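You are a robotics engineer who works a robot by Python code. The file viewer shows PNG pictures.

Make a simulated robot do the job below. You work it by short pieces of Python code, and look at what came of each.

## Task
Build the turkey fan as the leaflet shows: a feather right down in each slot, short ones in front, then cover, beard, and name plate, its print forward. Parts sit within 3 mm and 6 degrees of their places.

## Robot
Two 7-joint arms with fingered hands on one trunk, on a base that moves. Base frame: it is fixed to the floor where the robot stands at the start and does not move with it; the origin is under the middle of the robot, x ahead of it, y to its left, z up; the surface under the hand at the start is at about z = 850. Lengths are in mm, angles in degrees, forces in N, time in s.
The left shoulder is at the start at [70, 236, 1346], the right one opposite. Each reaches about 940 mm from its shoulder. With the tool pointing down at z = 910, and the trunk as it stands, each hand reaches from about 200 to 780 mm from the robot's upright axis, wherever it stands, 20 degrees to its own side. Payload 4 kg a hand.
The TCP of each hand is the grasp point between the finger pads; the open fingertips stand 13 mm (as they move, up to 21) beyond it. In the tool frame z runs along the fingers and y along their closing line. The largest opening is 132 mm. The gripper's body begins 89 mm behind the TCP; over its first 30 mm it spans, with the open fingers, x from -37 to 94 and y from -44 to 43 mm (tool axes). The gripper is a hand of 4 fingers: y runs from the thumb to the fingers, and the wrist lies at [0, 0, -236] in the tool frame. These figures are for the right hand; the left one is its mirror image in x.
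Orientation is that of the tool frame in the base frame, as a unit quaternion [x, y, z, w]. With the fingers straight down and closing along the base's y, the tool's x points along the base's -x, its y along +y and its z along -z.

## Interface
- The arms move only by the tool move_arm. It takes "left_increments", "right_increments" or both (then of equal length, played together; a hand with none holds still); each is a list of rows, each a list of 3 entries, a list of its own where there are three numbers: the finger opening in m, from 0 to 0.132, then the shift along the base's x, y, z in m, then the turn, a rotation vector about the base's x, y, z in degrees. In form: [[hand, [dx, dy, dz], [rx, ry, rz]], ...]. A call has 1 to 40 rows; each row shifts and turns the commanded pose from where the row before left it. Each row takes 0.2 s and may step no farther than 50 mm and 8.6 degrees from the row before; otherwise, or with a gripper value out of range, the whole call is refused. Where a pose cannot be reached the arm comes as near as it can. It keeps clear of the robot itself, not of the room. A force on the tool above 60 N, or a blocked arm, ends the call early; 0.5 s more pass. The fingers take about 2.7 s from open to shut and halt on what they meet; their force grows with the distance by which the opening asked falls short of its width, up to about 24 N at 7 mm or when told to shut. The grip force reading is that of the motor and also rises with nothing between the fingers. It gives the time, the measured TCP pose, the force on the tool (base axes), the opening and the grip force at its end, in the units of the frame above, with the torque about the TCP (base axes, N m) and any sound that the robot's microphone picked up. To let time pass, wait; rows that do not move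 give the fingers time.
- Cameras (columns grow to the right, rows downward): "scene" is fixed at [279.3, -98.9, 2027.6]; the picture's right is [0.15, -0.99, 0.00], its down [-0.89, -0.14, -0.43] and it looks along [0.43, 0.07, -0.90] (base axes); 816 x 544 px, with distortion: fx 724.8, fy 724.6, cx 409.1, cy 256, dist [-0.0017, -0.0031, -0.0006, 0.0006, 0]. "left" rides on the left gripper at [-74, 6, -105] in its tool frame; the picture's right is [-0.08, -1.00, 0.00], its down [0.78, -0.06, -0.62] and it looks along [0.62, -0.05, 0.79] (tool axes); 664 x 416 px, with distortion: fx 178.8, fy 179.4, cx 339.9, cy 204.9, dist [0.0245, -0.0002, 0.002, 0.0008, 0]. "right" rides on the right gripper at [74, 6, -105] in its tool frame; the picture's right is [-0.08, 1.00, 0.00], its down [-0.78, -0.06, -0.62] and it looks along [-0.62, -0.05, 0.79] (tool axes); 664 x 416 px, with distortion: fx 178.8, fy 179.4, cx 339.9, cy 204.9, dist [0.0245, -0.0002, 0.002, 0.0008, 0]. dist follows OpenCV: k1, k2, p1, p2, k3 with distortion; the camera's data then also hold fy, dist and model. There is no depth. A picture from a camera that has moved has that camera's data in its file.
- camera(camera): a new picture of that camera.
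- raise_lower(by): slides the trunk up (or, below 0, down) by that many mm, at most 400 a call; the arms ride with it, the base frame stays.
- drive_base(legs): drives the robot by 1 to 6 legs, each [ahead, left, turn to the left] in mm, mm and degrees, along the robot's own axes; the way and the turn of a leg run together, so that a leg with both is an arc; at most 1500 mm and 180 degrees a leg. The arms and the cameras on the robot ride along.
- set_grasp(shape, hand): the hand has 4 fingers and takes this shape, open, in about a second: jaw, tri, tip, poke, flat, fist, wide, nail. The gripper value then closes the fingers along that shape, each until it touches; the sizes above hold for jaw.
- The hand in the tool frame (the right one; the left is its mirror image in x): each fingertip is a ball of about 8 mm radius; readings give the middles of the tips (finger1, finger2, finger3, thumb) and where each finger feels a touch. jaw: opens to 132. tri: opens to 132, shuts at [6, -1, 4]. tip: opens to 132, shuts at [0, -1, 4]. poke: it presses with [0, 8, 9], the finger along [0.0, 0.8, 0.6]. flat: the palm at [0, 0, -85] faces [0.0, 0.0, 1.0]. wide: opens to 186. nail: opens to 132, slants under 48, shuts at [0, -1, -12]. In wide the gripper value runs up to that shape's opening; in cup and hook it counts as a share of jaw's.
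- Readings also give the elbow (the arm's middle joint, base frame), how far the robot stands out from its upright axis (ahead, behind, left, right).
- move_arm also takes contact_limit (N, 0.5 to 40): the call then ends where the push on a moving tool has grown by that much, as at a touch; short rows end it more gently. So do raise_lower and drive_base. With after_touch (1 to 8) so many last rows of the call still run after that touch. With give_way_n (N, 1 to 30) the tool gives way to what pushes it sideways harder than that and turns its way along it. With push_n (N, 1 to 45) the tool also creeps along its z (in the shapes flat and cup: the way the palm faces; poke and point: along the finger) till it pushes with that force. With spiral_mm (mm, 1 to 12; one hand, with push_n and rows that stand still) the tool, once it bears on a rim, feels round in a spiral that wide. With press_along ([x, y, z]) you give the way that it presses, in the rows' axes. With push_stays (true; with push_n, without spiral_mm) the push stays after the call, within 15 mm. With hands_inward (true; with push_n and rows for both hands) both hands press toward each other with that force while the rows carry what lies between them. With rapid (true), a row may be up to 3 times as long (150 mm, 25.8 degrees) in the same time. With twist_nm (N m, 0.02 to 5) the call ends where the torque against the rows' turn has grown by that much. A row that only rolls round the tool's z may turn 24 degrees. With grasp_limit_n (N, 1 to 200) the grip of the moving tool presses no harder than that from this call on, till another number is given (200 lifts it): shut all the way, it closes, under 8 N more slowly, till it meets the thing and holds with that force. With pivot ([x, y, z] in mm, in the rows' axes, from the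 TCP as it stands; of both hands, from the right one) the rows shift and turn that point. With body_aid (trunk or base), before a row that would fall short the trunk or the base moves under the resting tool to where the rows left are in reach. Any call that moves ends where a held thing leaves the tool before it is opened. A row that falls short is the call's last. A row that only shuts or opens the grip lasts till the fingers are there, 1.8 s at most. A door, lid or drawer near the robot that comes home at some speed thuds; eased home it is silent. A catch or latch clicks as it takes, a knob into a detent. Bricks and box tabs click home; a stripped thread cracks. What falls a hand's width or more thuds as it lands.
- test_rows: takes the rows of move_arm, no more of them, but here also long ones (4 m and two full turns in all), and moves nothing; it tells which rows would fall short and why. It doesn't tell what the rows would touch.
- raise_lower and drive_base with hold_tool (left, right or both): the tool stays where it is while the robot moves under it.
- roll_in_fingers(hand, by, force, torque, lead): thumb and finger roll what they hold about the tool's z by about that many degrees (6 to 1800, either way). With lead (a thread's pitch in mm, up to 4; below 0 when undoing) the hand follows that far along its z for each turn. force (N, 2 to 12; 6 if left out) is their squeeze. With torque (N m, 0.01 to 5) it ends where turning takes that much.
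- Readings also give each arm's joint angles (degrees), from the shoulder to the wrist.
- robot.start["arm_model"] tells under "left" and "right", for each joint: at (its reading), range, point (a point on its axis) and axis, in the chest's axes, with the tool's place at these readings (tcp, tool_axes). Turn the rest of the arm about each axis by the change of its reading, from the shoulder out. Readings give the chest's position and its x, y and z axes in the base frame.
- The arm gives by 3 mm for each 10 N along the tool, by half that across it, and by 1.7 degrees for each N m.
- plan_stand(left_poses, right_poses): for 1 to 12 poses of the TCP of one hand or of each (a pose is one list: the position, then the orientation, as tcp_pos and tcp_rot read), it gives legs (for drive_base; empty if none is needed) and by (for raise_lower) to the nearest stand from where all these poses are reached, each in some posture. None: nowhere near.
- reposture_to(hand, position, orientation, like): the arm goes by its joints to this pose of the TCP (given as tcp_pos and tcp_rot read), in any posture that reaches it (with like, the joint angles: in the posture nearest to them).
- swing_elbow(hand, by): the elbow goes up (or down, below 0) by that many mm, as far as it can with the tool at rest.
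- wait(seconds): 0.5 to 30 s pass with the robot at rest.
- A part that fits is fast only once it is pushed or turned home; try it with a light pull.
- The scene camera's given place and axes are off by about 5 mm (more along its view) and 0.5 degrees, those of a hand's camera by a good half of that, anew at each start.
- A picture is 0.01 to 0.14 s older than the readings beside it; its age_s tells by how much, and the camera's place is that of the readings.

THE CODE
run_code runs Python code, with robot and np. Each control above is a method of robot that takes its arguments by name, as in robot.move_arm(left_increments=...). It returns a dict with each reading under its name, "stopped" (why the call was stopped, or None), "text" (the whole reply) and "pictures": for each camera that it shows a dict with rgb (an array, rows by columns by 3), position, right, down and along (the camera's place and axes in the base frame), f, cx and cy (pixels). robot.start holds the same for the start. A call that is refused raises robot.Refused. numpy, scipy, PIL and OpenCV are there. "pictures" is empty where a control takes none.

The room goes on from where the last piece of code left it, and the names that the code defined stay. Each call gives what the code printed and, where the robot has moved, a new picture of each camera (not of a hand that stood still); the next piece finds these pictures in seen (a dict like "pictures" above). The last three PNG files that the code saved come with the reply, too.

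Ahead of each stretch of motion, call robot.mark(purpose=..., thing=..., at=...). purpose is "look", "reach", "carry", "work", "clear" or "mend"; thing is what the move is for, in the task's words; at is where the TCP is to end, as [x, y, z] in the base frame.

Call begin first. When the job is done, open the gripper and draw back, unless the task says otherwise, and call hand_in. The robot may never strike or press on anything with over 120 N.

Request:
begin()

```text
The code runs in /workdir/runs/start0.
clock: 0.0
left_tcp_pos: [405.1, 266.0, 1237.9]
left_tcp_rot: [0.0, 1.0, 0.0, 0.0]
left_wrist_force: [-0.6, 0.9, 0.5]
left_ft_torque: [0.01, -0.01, -0.04]
left_grip_width: 131.8
left_gripper_force: 0.0
left_shape: jaw
left_fingertips: [[-23.3, 72.9, 4.1], [0.1, 73.8, 4.7], [23.5, 74.1, 4.7], [0.3, -75.8, 4.5]]
left_joint angles: [-16.2, 138.1, 36.6, 127.4, -65.6, 41.5, -110.3]
left_elbow: [170.4, 454.9, 1599.9]
right_tcp_pos: [453.6, -175.0, 1259.1]
right_tcp_rot: [0.0, 1.0, 0.0, -0.001]
right_wrist_force: [0.1, -0.6, 0.0]
right_ft_torque: [-0.03, -0.03, -0.04]
right_grip_width: 132.0
right_gripper_force: 0.0
right_shape: jaw
right_fingertips: [[22.7, 73.8, 5.5], [-0.2, 74.2, 4.8], [-22.0, 74.0, 5.3], [-0.2, -74.9, 4.4]]
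right_joint angles: [-35.4, 146.5, 60.7, 114.4, -75.9, 41.5, 74.3]
right_elbow: [259.6, -405.3, 1584.8]
trunk travel left (down, up): [-825.0, 115.0]
robot x, y, heading: [-0.5, 1.1, 0.1]
stands out: [506.0, 288.0, 535.0, 482.0]
chest position: [3.8, 0.4, 1344.8]
chest axes: [[1.0, 0.0, -0.0027], [0.0, 1.0, -0.0004], [0.0027, 0.0004, 1.0]]
at 0 s; pictures: scene, right, left
```

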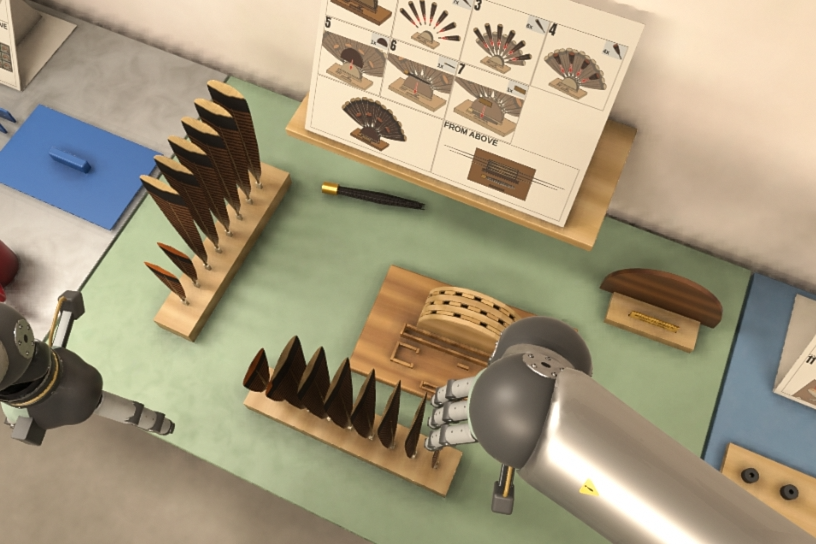

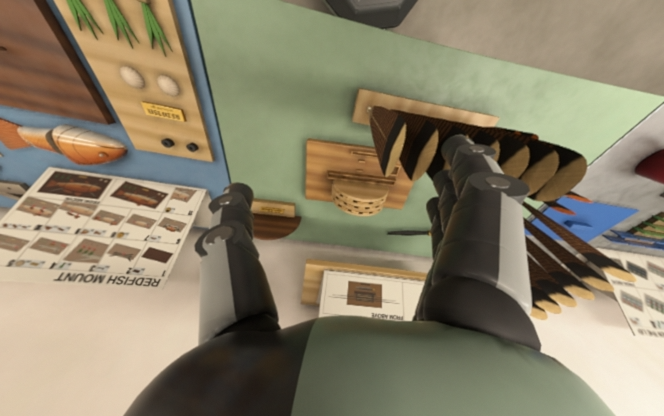

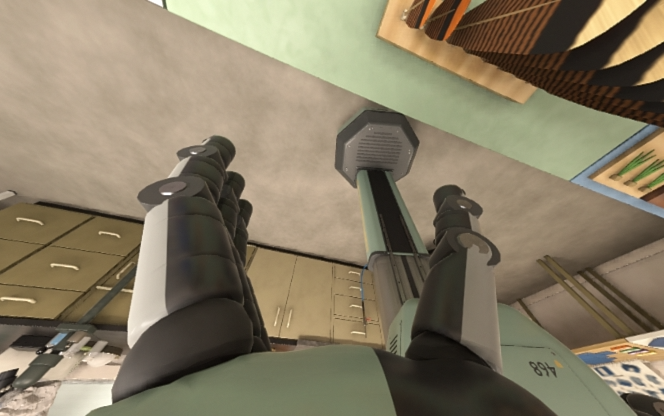

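```python
import numpy as np, cv2
from PIL import Image
print(robot.start.keys())
P=robot.start['pictures']
for k,v in P.items():
    print(k,{a:(b if a!='rgb' else b.shape) for a,b in v.items()})
def crop(img,box,s,name):
    x0,y0,x1,y1=box
    c=img[y0:y1,x0:x1]
    c=cv2.resize(c,None,fx=s,fy=s,interpolation=cv2.INTER_CUBIC)
    Image.fromarray(c).save(name)
sc=P['scene']['rgb']
crop(sc,(290,0,650,240),4,'a.png')
crop(sc,(330,240,560,420),6,'b.png')
crop(sc,(120,60,480,510),3,'c.png')
print(robot.start['arm_model'])
```

```text
dict_keys(['stopped', 'text', 'clock', 'left_tcp_pos', 'left_tcp_rot', 'left_wrist_force', 'left_ft_torque', 'left_grip_width', 'left_gripper_force', 'left_shape', 'left_fingertips', 'left_joint angles', 'left_elbow', 'right_tcp_pos', 'right_tcp_rot', 'right_wrist_force', 'right_ft_torque', 'right_grip_width', 'right_gripper_force', 'right_shape', 'right_fingertips', 'right_joint angles', 'right_elbow', 'trunk travel left (down, up)', 'robot x, y, heading', 'stands out', 'chest position', 'chest axes', 'pictures', 'arm_model'])
scene {'position': array([ 279.3,  -98.9, 2027.6]), 'right': array([ 0.1526, -0.9883,  0.    ]), 'down': array([-0.8913, -0.1376, -0.432 ]), 'along': array([ 0.427 ,  0.0659, -0.9019]), 'f': 724.8, 'cx': 409.1, 'cy': 256.0, 'fy': 724.6, 'dist': array([-0.0017, -0.0031, -0.0006,  0.0006,  0.    ]), 'model': 'radial', 'age_s': 0.056, 'rgb': (544, 816, 3)}
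right {'position': array([ 378.4, -169.1, 1363.3]), 'right': array([ 0.0769,  0.997 , -0.0012]), 'down': array([ 0.7864, -0.0599,  0.6147]), 'along': array([ 0.6129, -0.0482, -0.7887]), 'f': 178.8, 'cx': 339.9, 'cy': 204.9, 'fy': 179.4, 'dist': array([ 0.0245, -0.0002,  0.002 ,  0.0008,  0.    ]), 'model': 'radial', 'age_s': 0.017, 'rgb': (416, 664, 3)}
left {'position': array([ 480.6,  275.3, 1343.8]), 'right': array([ 7.950e-02, -9.968e-01, -2.000e-04]), 'down': array([-0.7836, -0.0626,  0.6181]), 'along': array([-0.6161, -0.049 , -0.7861]), 'f': 178.8, 'cx': 339.9, 'cy': 204.9, 'fy': 179.4, 'dist': array([ 0.0245, -0.0002,  0.002 ,  0.0008,  0.    ]), 'model': 'radial', 'age_s': 0.038, 'rgb': (416, 664, 3)}
{'left': {'at': [-16.2, 138.12, 36.64, 127.45, -65.56, 41.52, -110.26], 'range': [[-66.0, 170.0], [-23.0, 147.0], [-147.0, 147.0], [2.0, 144.0], [-84.0, 84.0], [-115.0, 115.0], [-172.0, 172.0]], 'point': [[66.3, 161.8, 0.5], [66.3, 235.0, 0.5], [87.7, 304.6, 75.1], [165.4, 452.9, 254.2], [348.3, 248.5, 189.0], [397.4, 266.6, 130.5], [397.6, 266.6, 75.5]], 'axis': [[0.0, -1.0, -0.0004], [0.9611, 0.0001, -0.2763], [-0.2057, -0.6673, -0.7158], [0.4256, 0.5976, -0.6795], [-0.6991, -0.2596, -0.6662], [-0.3469, 0.9379, -0.0013], [-0.0047, -0.0003, 1.0]], 'slides': [False, False, False, False, False, False, False], 'tcp': [398.5, 266.6, -105.8], 'tool_axes': [[-1.0, -0.0007, -0.0047], [-0.0007, 1.0, 0.0003], [0.0047, 0.0003, -1.0]]}, 'right': {'at': [-35.39, 146.46, 60.73, 114.43, -75.94, 41.52, 74.34], 'range': [[-66.0, 170.0], [-23.0, 147.0], [-147.0, 147.0], [2.0, 144.0], [-84.0, 84.0], [-115.0, 115.0], [-172.0, 172.0]], 'point': [[66.3, -162.7, 0.4], [66.3, -236.0, 0.4], [116.4, -293.6, 71.3], [254.6, -405.2, 240.3], [394.2, -162.0, 210.9], [444.6, -176.0, 152.3], [444.8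, -176.0, 97.3]], 'axis': [[0.0, -1.0, -0.0004], [-0.8168, -0.0002, 0.577], [0.4809, -0.5528, 0.6806], [-0.5567, 0.4072, 0.7241], [0.718, -0.2026, 0.6659], [0.27, 0.9628, 0.0017], [0.0044, 0.0006, -1.0]], 'slides': [False, False, False, False, False, False, False], 'tcp': [445.6, -175.9, -84.0], 'tool_axes': [[-1.0, 0.0001, -0.0044], [0.0001, 1.0, 0.0006], [0.0044, 0.0006, -1.0]]}}
at 0 s; pictures: a.png, b.png, c.png
```

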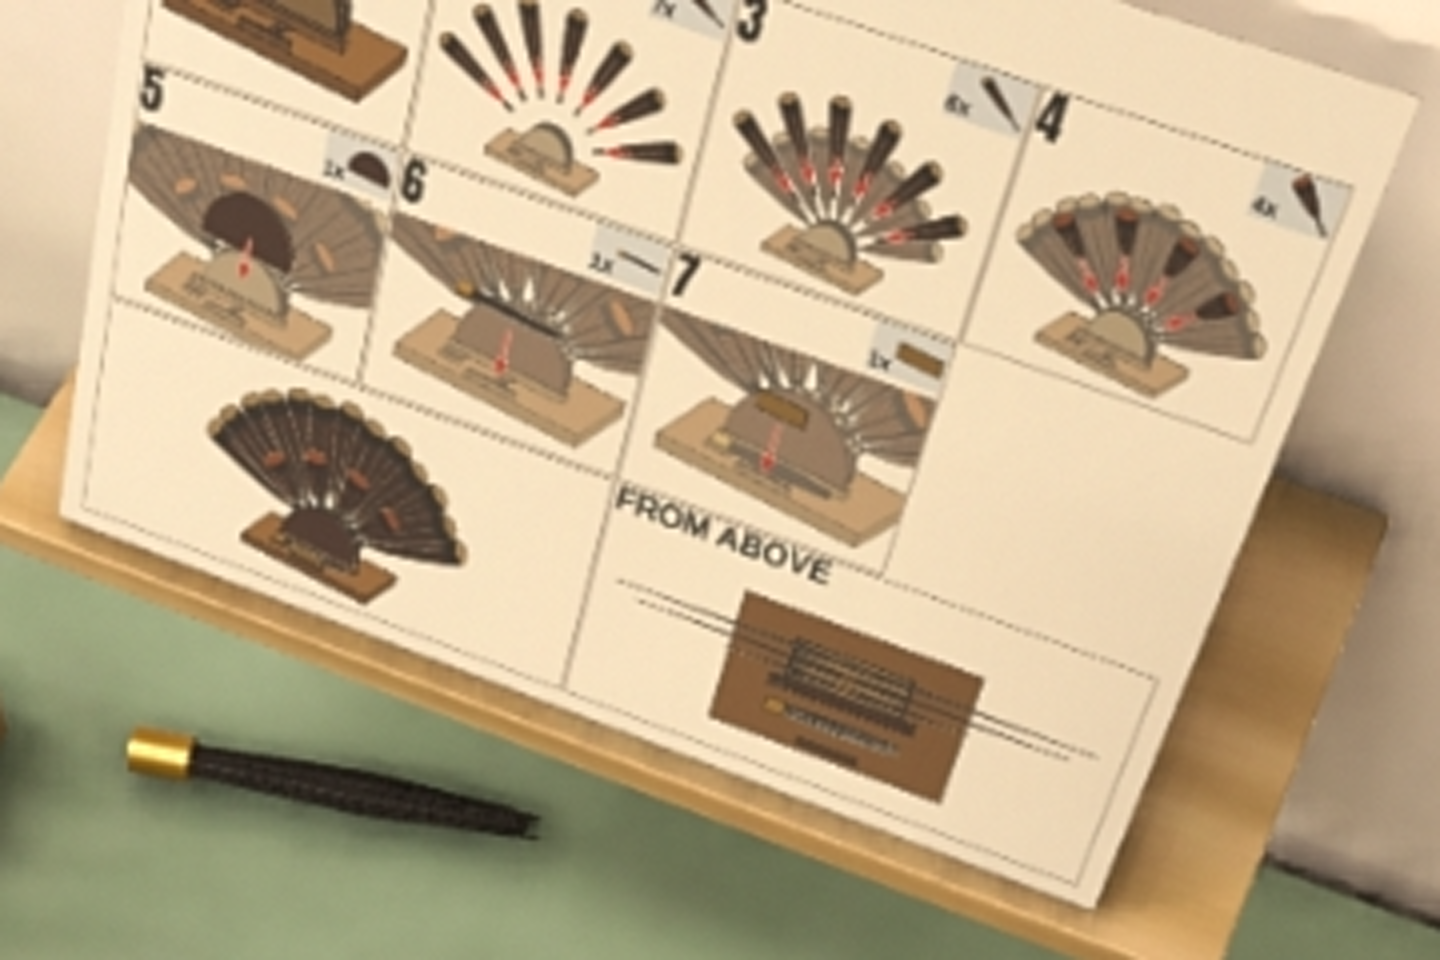

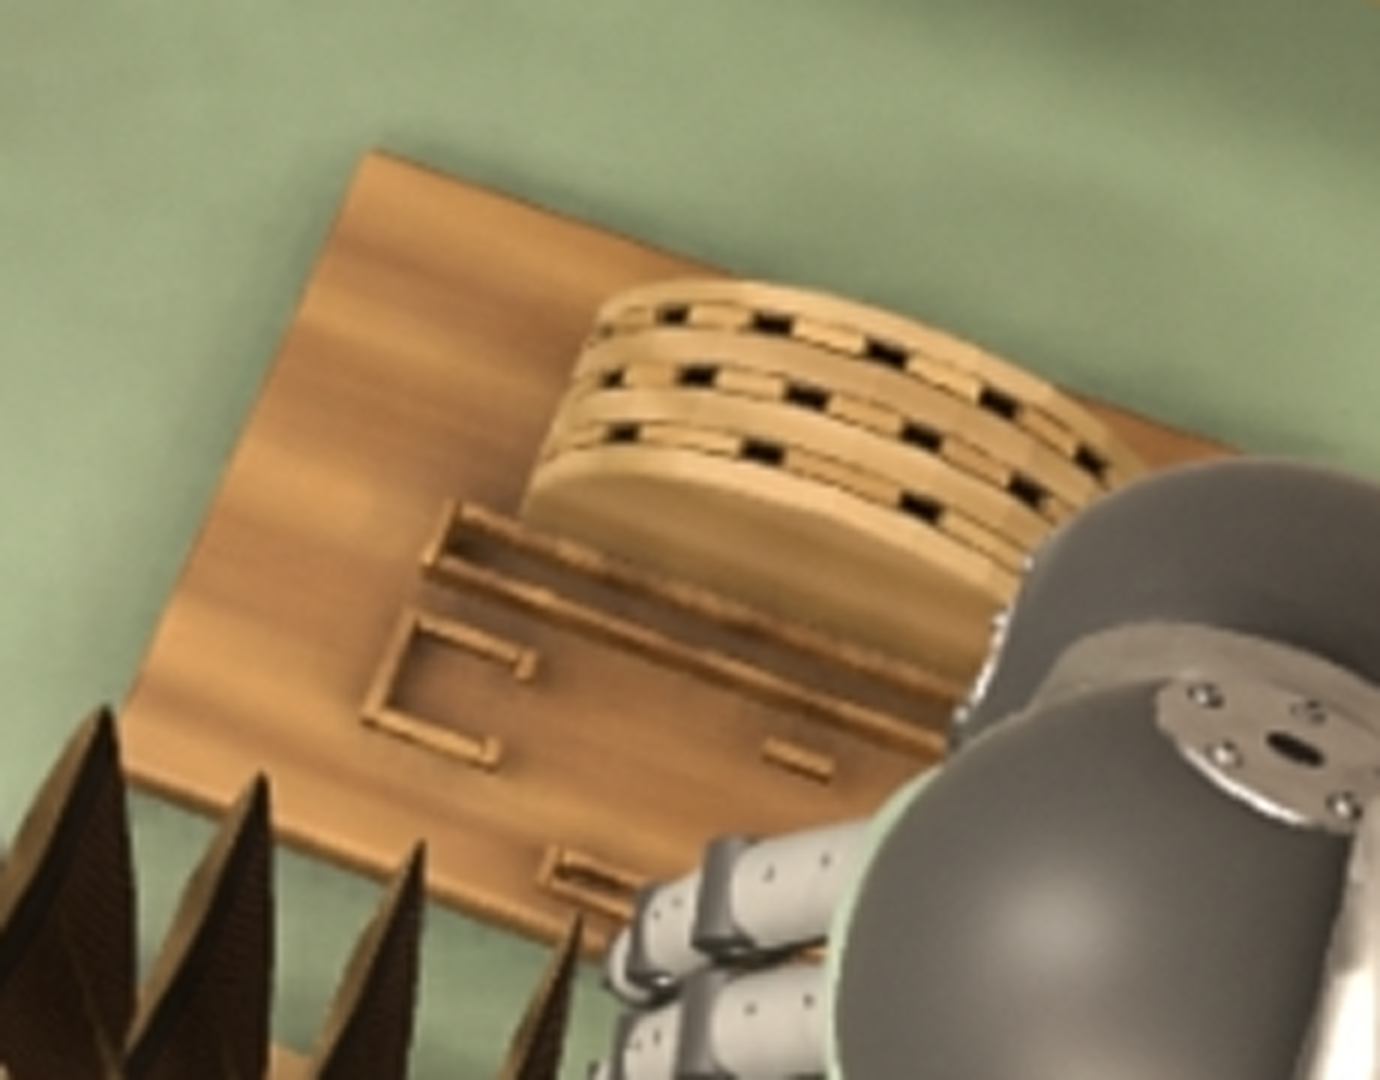

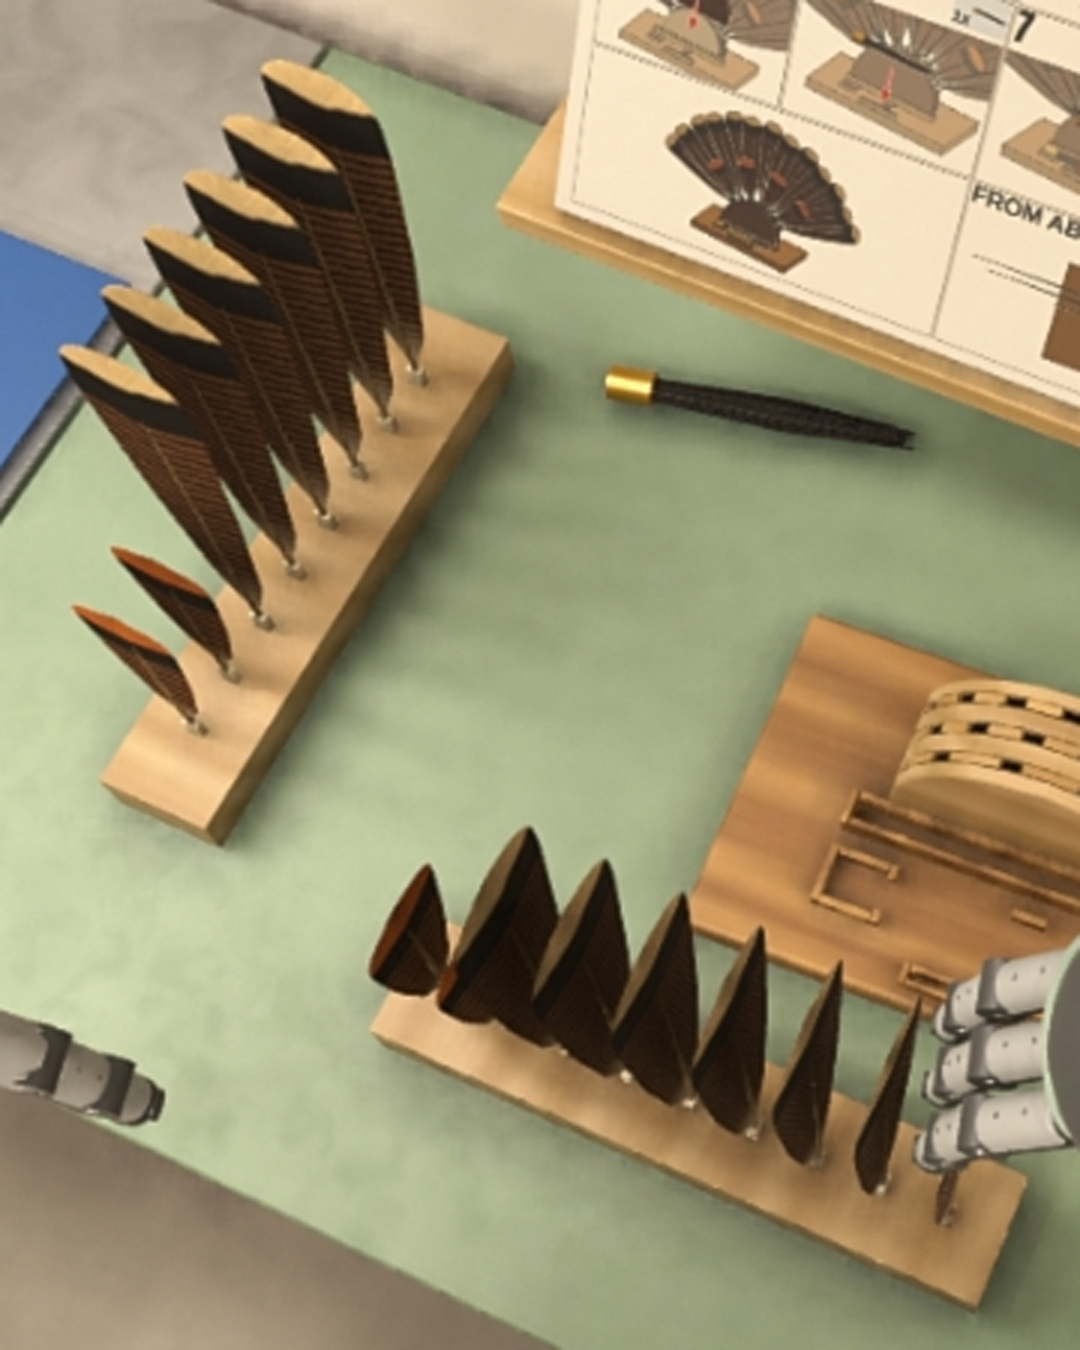

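```python
from scipy.spatial.transform import Rotation as Rot
import time
def K(c): return np.array([[c['f'],0,c['cx']],[0,c['fy'],c['cy']],[0,0,1.]])
def Rc(c): return np.array([c['right'],c['down'],c['along']],float)
def ray(c,uv):
    p=cv2.undistortPointsIter(np.array(uv,float).reshape(-1,1,2),K(c),np.array(c['dist'],float),None,None,(3,50,1e-9)).reshape(-1,2)
    d=np.c_[p,np.ones(len(p))]@Rc(c)
    return d/np.linalg.norm(d,axis=1,keepdims=True)
def onz(c,uv,z):
    d=ray(c,uv); o=np.array(c['position'],float)
    return np.squeeze(o+d*((z-o[2])/d[:,2])[:,None])
def proj(c,X):
    X=np.array(X,float).reshape(-1,3)
    q=(X-c['position'])@Rc(c).T
    u,_=cv2.projectPoints(q,np.zeros(3),np.zeros(3),K(c),np.array(c['dist'],float))
    return np.squeeze(u)
def tri(obs):
    A=np.zeros((3,3));b=np.zeros(3)
    for c,uv in obs:
        d=ray(c,uv)[0];M=np.eye(3)-np.outer(d,d);A+=M;b+=M@c['position']
    X=np.linalg.solve(A,b)
    return X,[np.round(proj(c,X)-np.array(uv),2) for c,uv in obs]
def avg(cam,n=8):
    ims=[];c=None
    for i in range(n):
        r=robot.camera(camera=cam)
        c=r['pictures'][cam]; ims.append(c['rgb'].astype(float))
    c=dict(c); c['f32']=np.mean(ims,0); c['rgb']=np.clip(c['f32']+.5,0,255).astype(np.uint8); c['sd']=np.std(ims,0).mean()
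    return c
def zoom(c,box,s,name,grid=10,gamma=1.0,pts=None,lines=None):
    img=c['rgb'] if isinstance(c,dict) else c
    x0,y0,x1,y1=box
    t=img[y0:y1,x0:x1].astype(float)/255
    t=(t**gamma*255)
    t=np.clip(cv2.resize(t,None,fx=s,fy=s,interpolation=cv2.INTER_CUBIC),0,255).astype(np.uint8).copy()
    f=lambda u,v:(int(round((u-x0+.5)*s-.5)),int(round((v-y0+.5)*s-.5)))
    if grid:
        for u in range(-(-x0//grid)*grid,x1,grid):
            a=f(u,y0)[0]; cv2.line(t,(a,0),(a,8),(0,255,255),1); cv2.putText(t,str(u),(a-12,20),0,.38,(0,255,255),1)
        for v in range(-(-y0//grid)*grid,y1,grid):
            a=f(x0,v)[1]; cv2.line(t,(0,a),(8,a),(0,255,255),1); cv2.putText(t,str(v),(10,a+4),0,.38,(0,255,255),1)
    if pts is not None:
        for p in np.array(pts).reshape(-1,2): cv2.circle(t,f(*p),2,(255,0,255),-1)
    if lines is not None:
        for L in lines:
            L=np.array(L).reshape(-1,2)
            for a,b in zip(L[:-1],L[1:]): cv2.line(t,f(*a),f(*b),(0,255,255),1,cv2.LINE_AA)
    Image.fromarray(t).save(name)
np.set_printoptions(precision=2,suppress=True,linewidth=160)
t=time.time()
S0=avg('scene');R0=avg('right');L0=avg('left')
print(time.time()-t,S0['sd'],R0['sd'])
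print(robot.camera(camera='scene')['text'])
zoom(R0,(230,70,470,330),5,'a.png',20)
zoom(R0,(350,70,664,330),4,'b.png',20,gamma=.7)
zoom(S0,(580,250,740,370),8,'c.png',10)
```

```text
22.570236444473267 0.7064186343437189 7.028739907574992
taken
at 0 s; pictures: a.png, b.png, c.png
```

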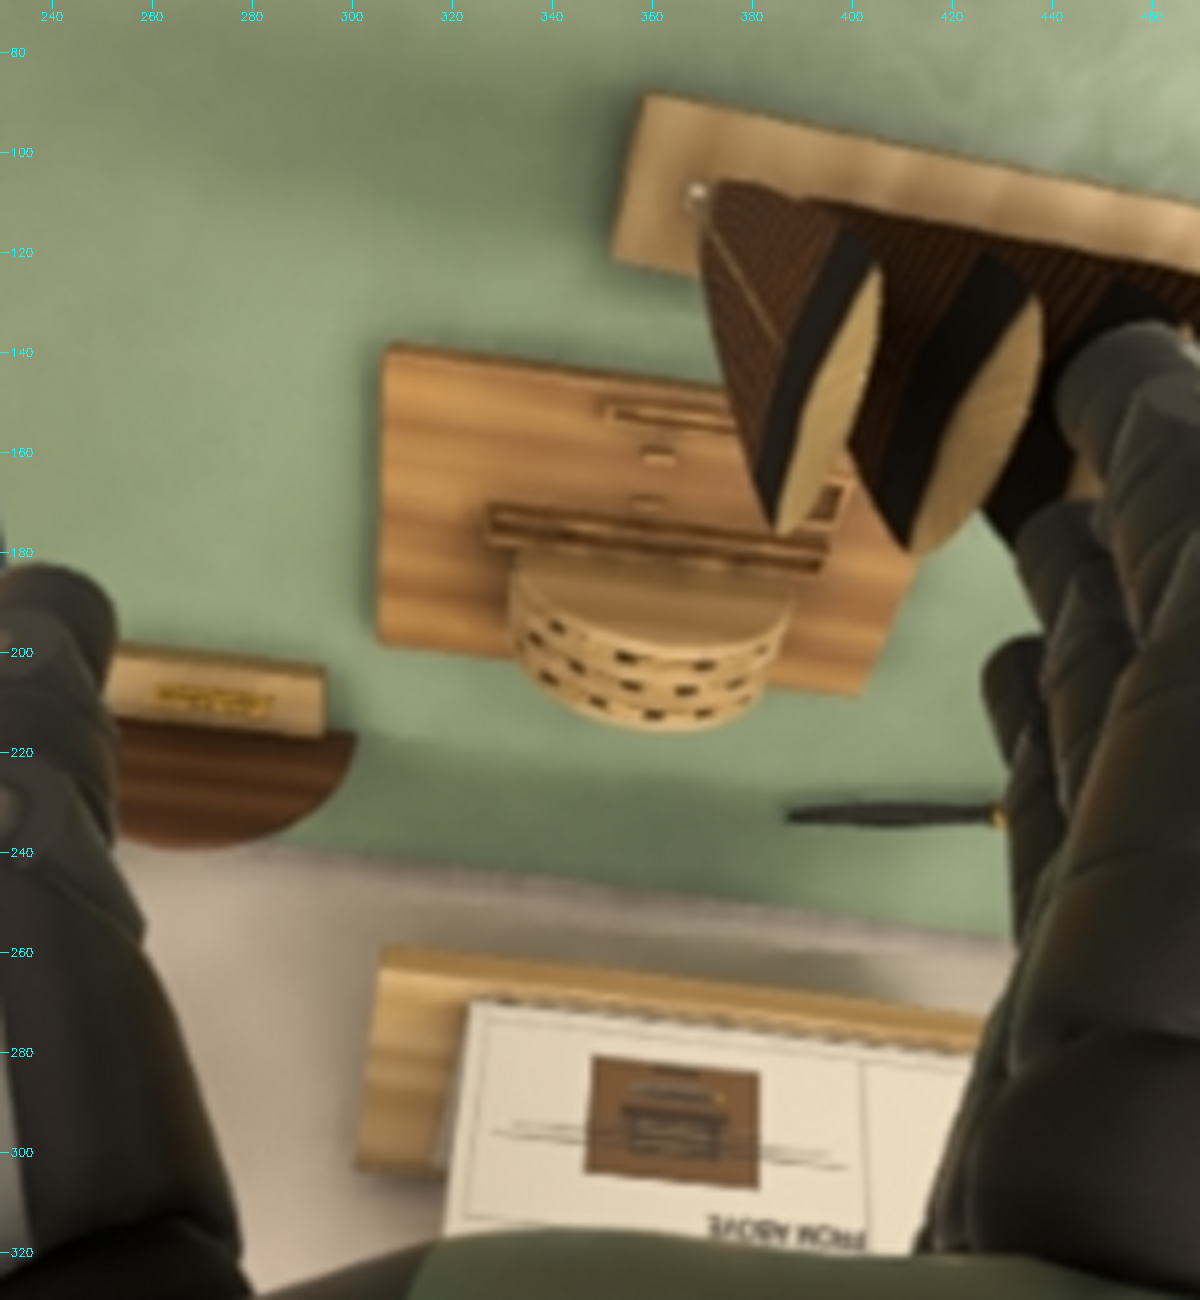

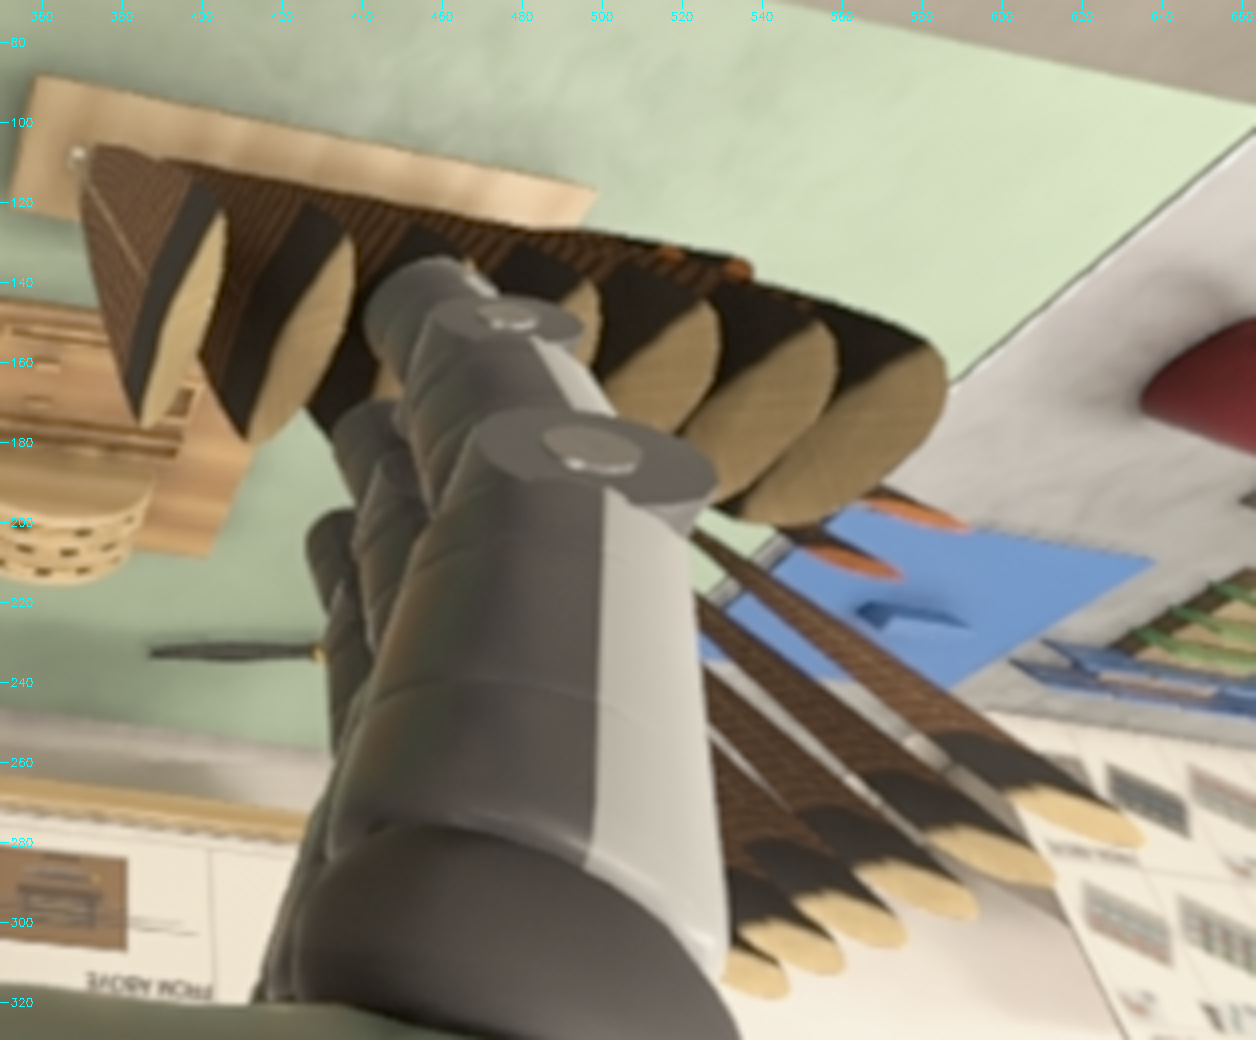

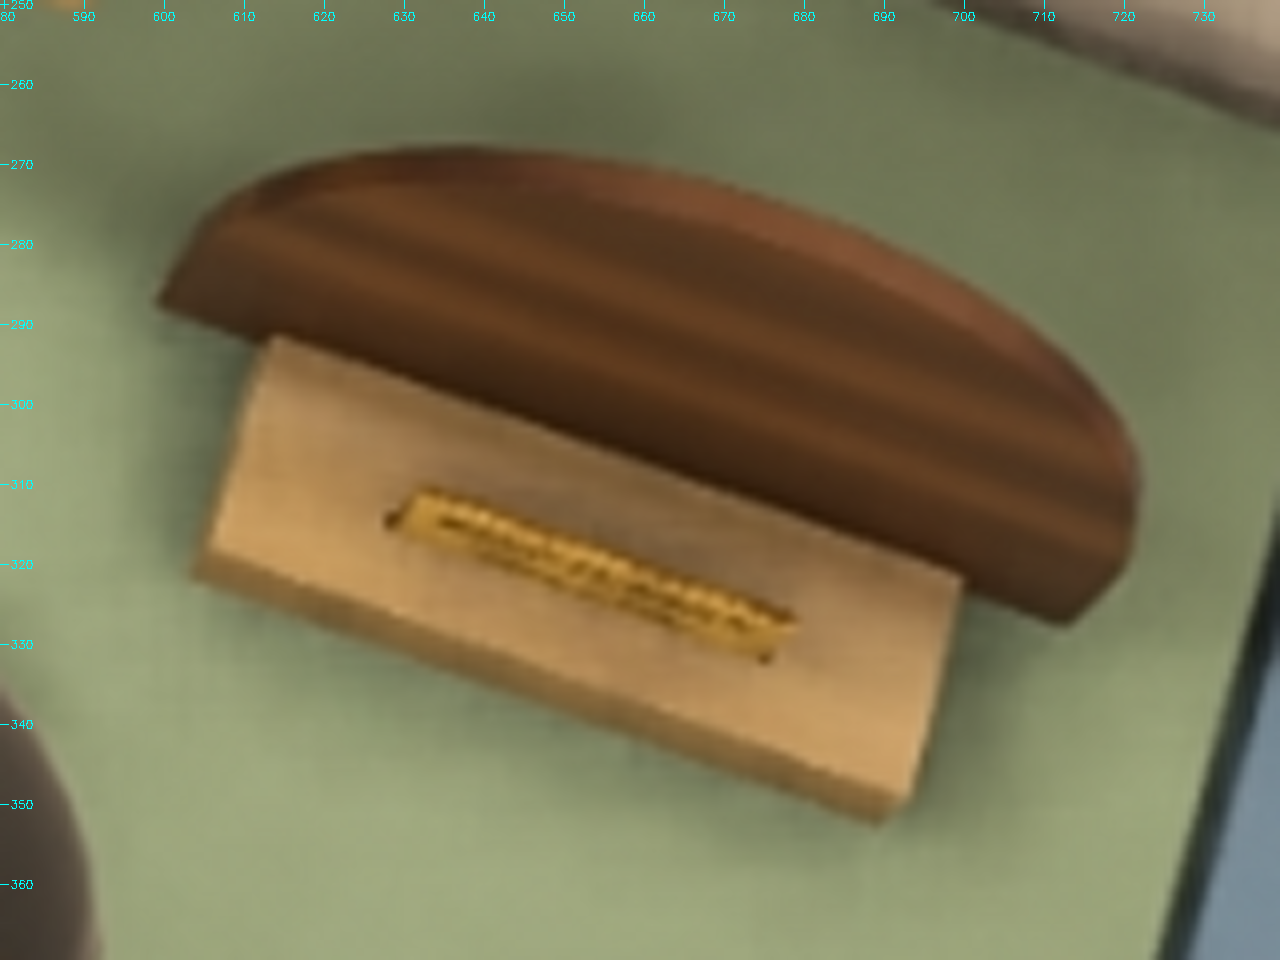

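```python
zoom(S0,(340,255,540,405),7,'a.png',10)
zoom(S0,(130,150,300,350),7,'b.png',10)
zoom(S0,(235,325,475,505),6,'c.png',10,gamma=.7)
```

```text
at 0 s; pictures: a.png, b.png, c.png
```

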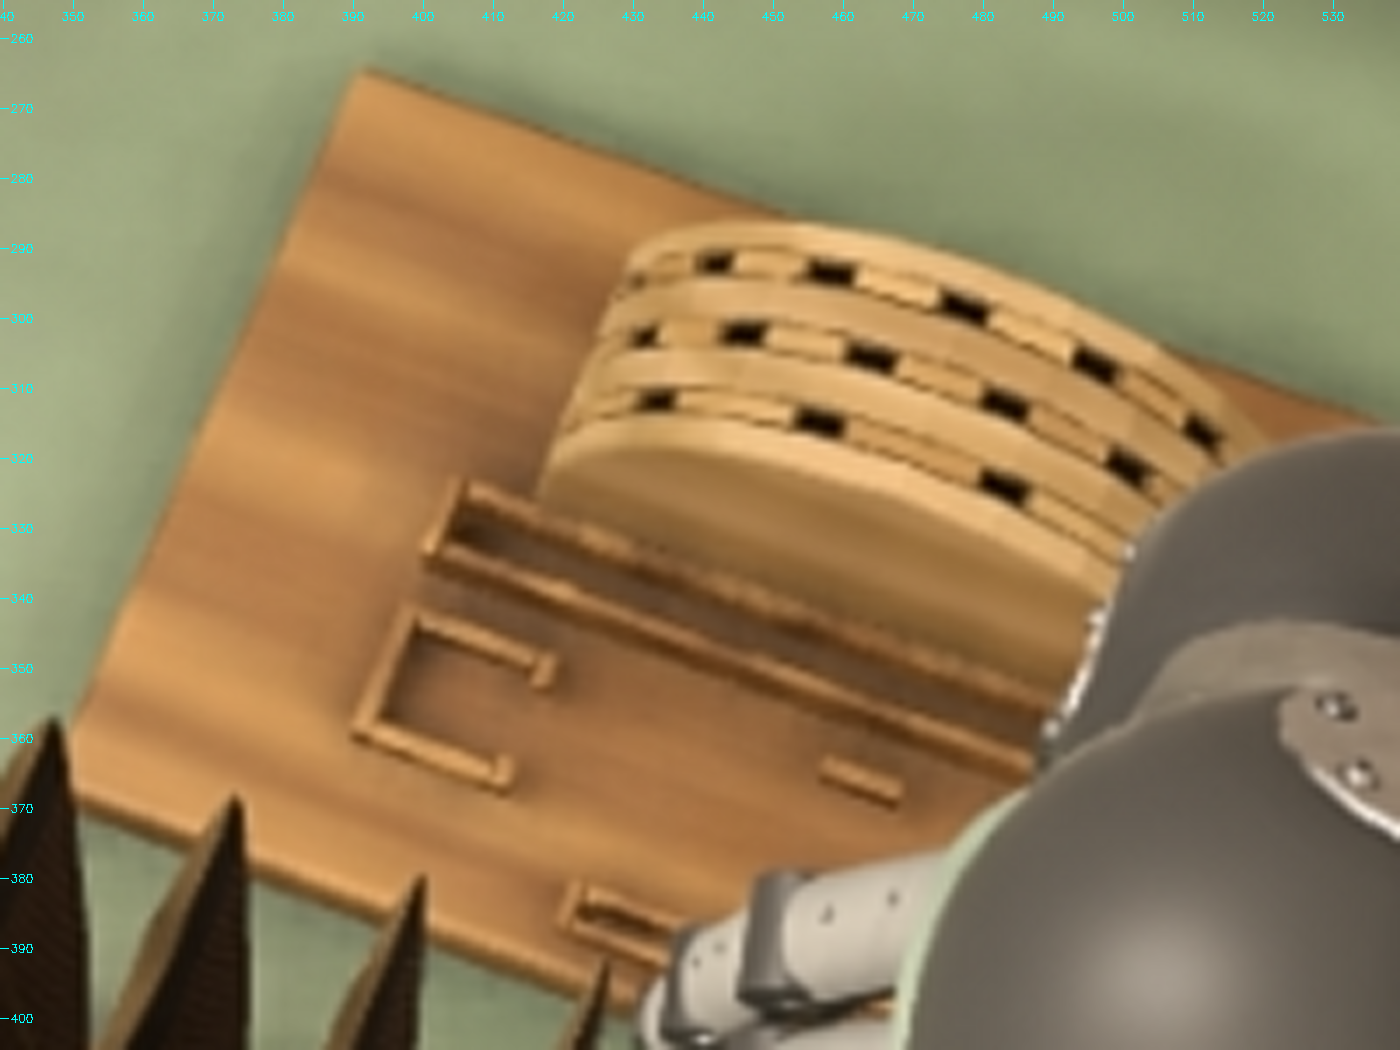

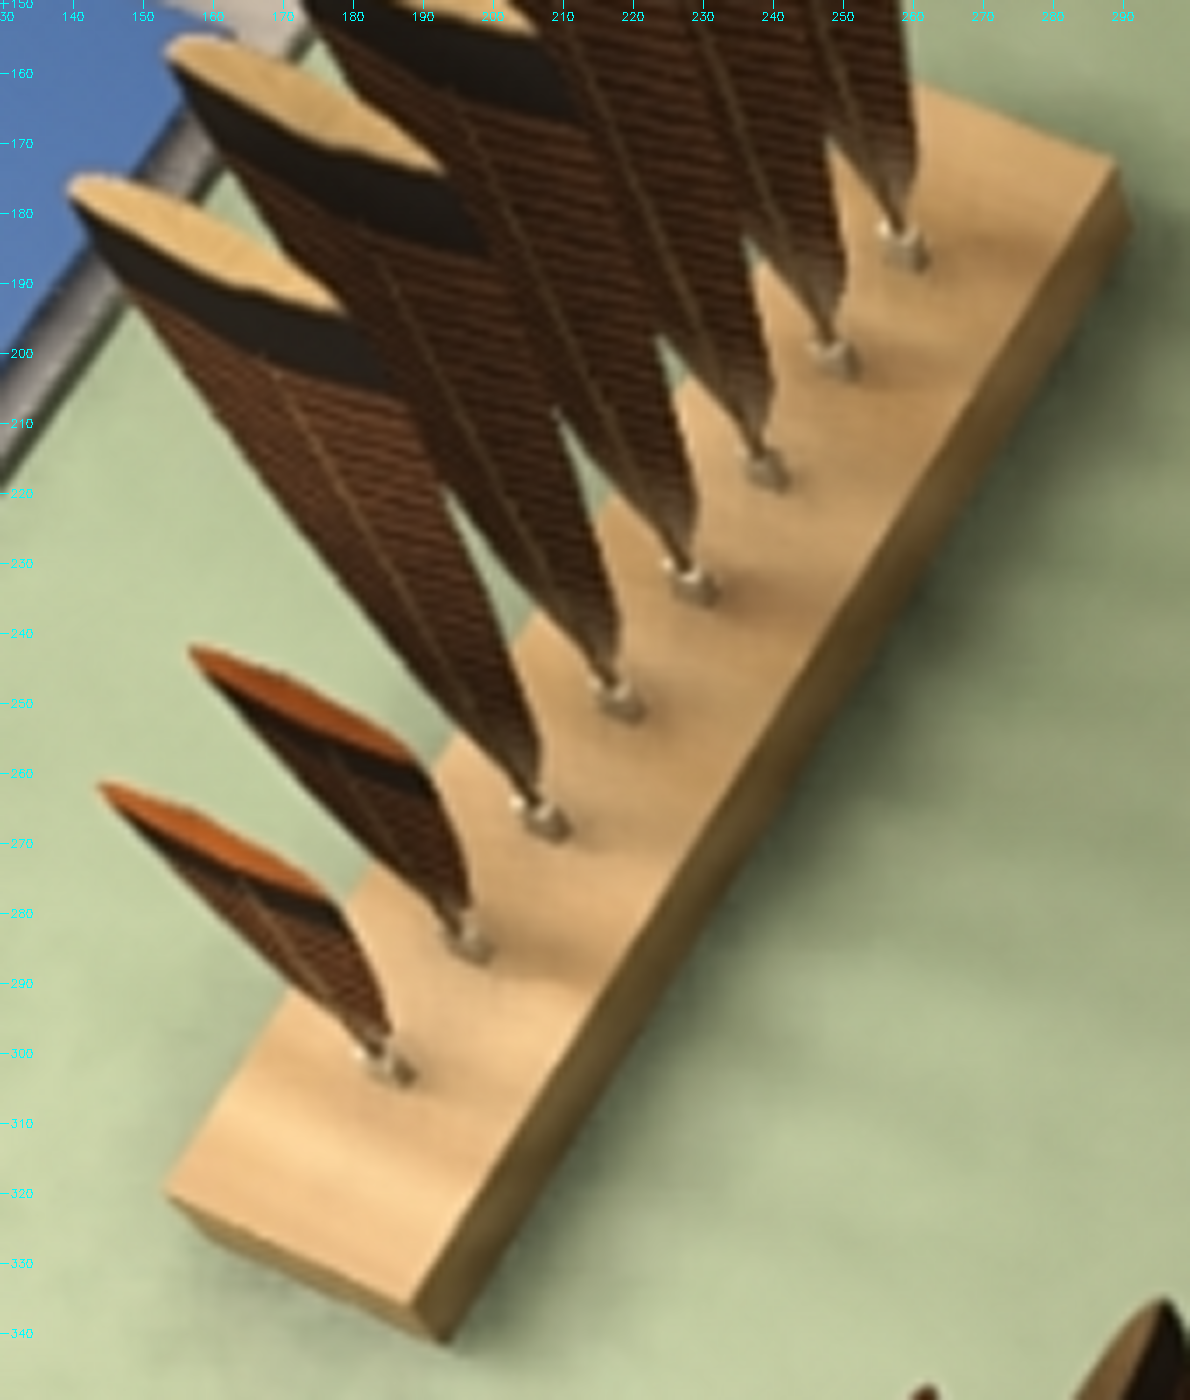

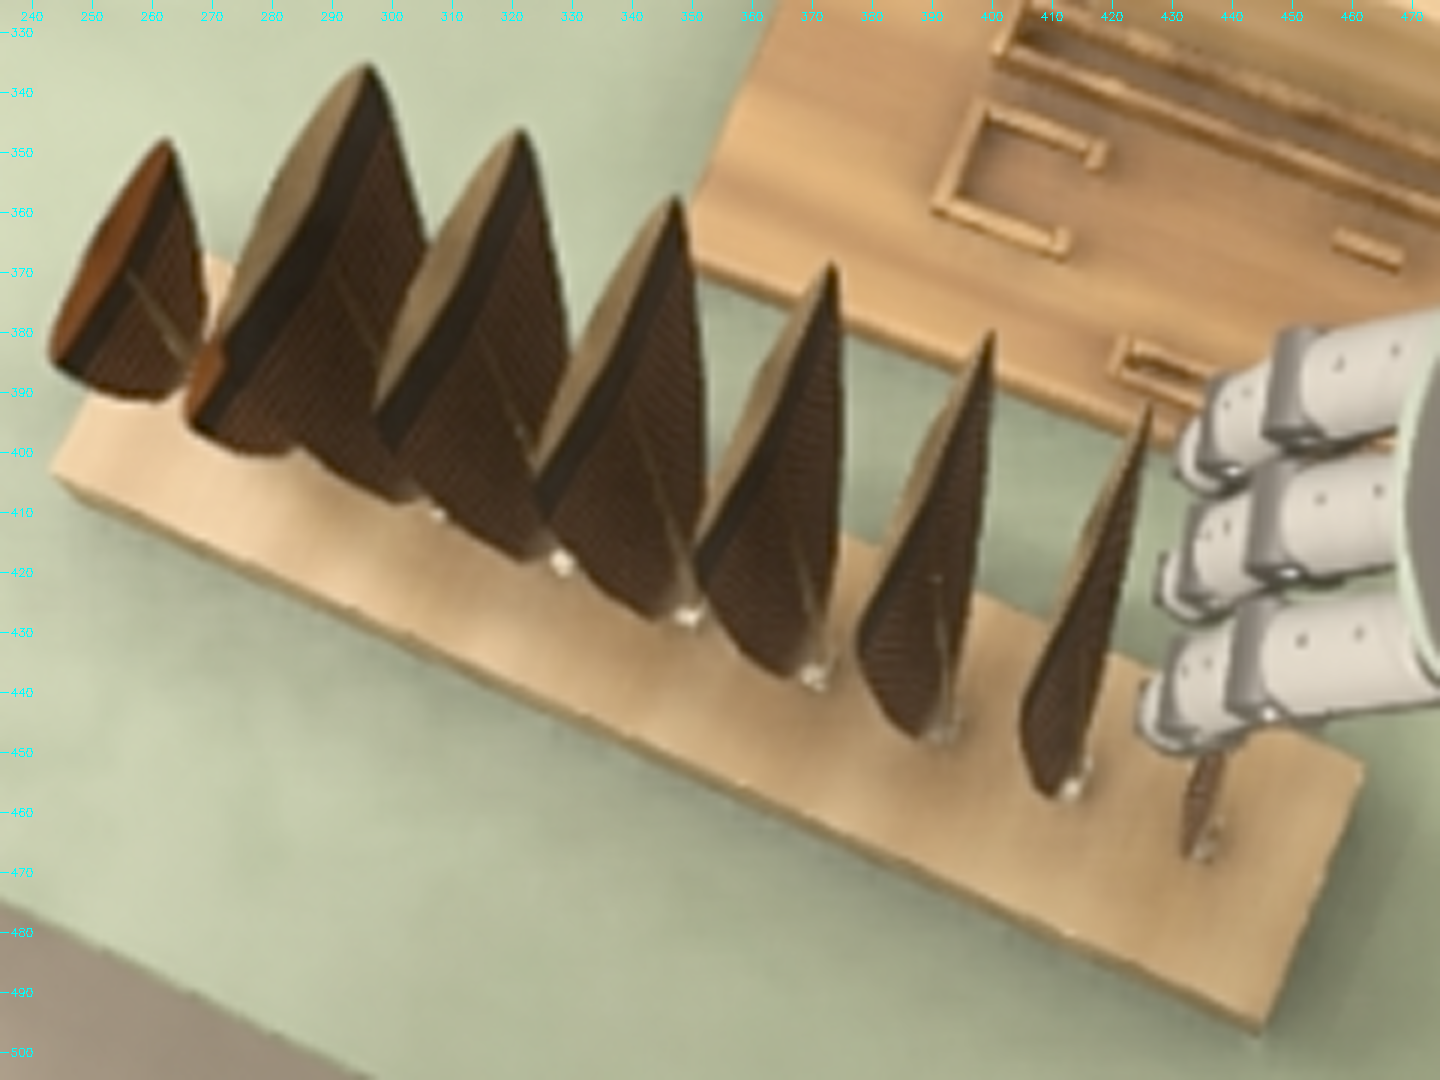

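```python
zoom(L0,(360,0,664,140),5,'a.png',20,gamma=.7)
zoom(S0,(430,110,590,225),9,'b.png',10)
zoom(S0,(310,0,640,160),5,'c.png',0)
```

```text
at 0 s; pictures: a.png, b.png, c.png
```

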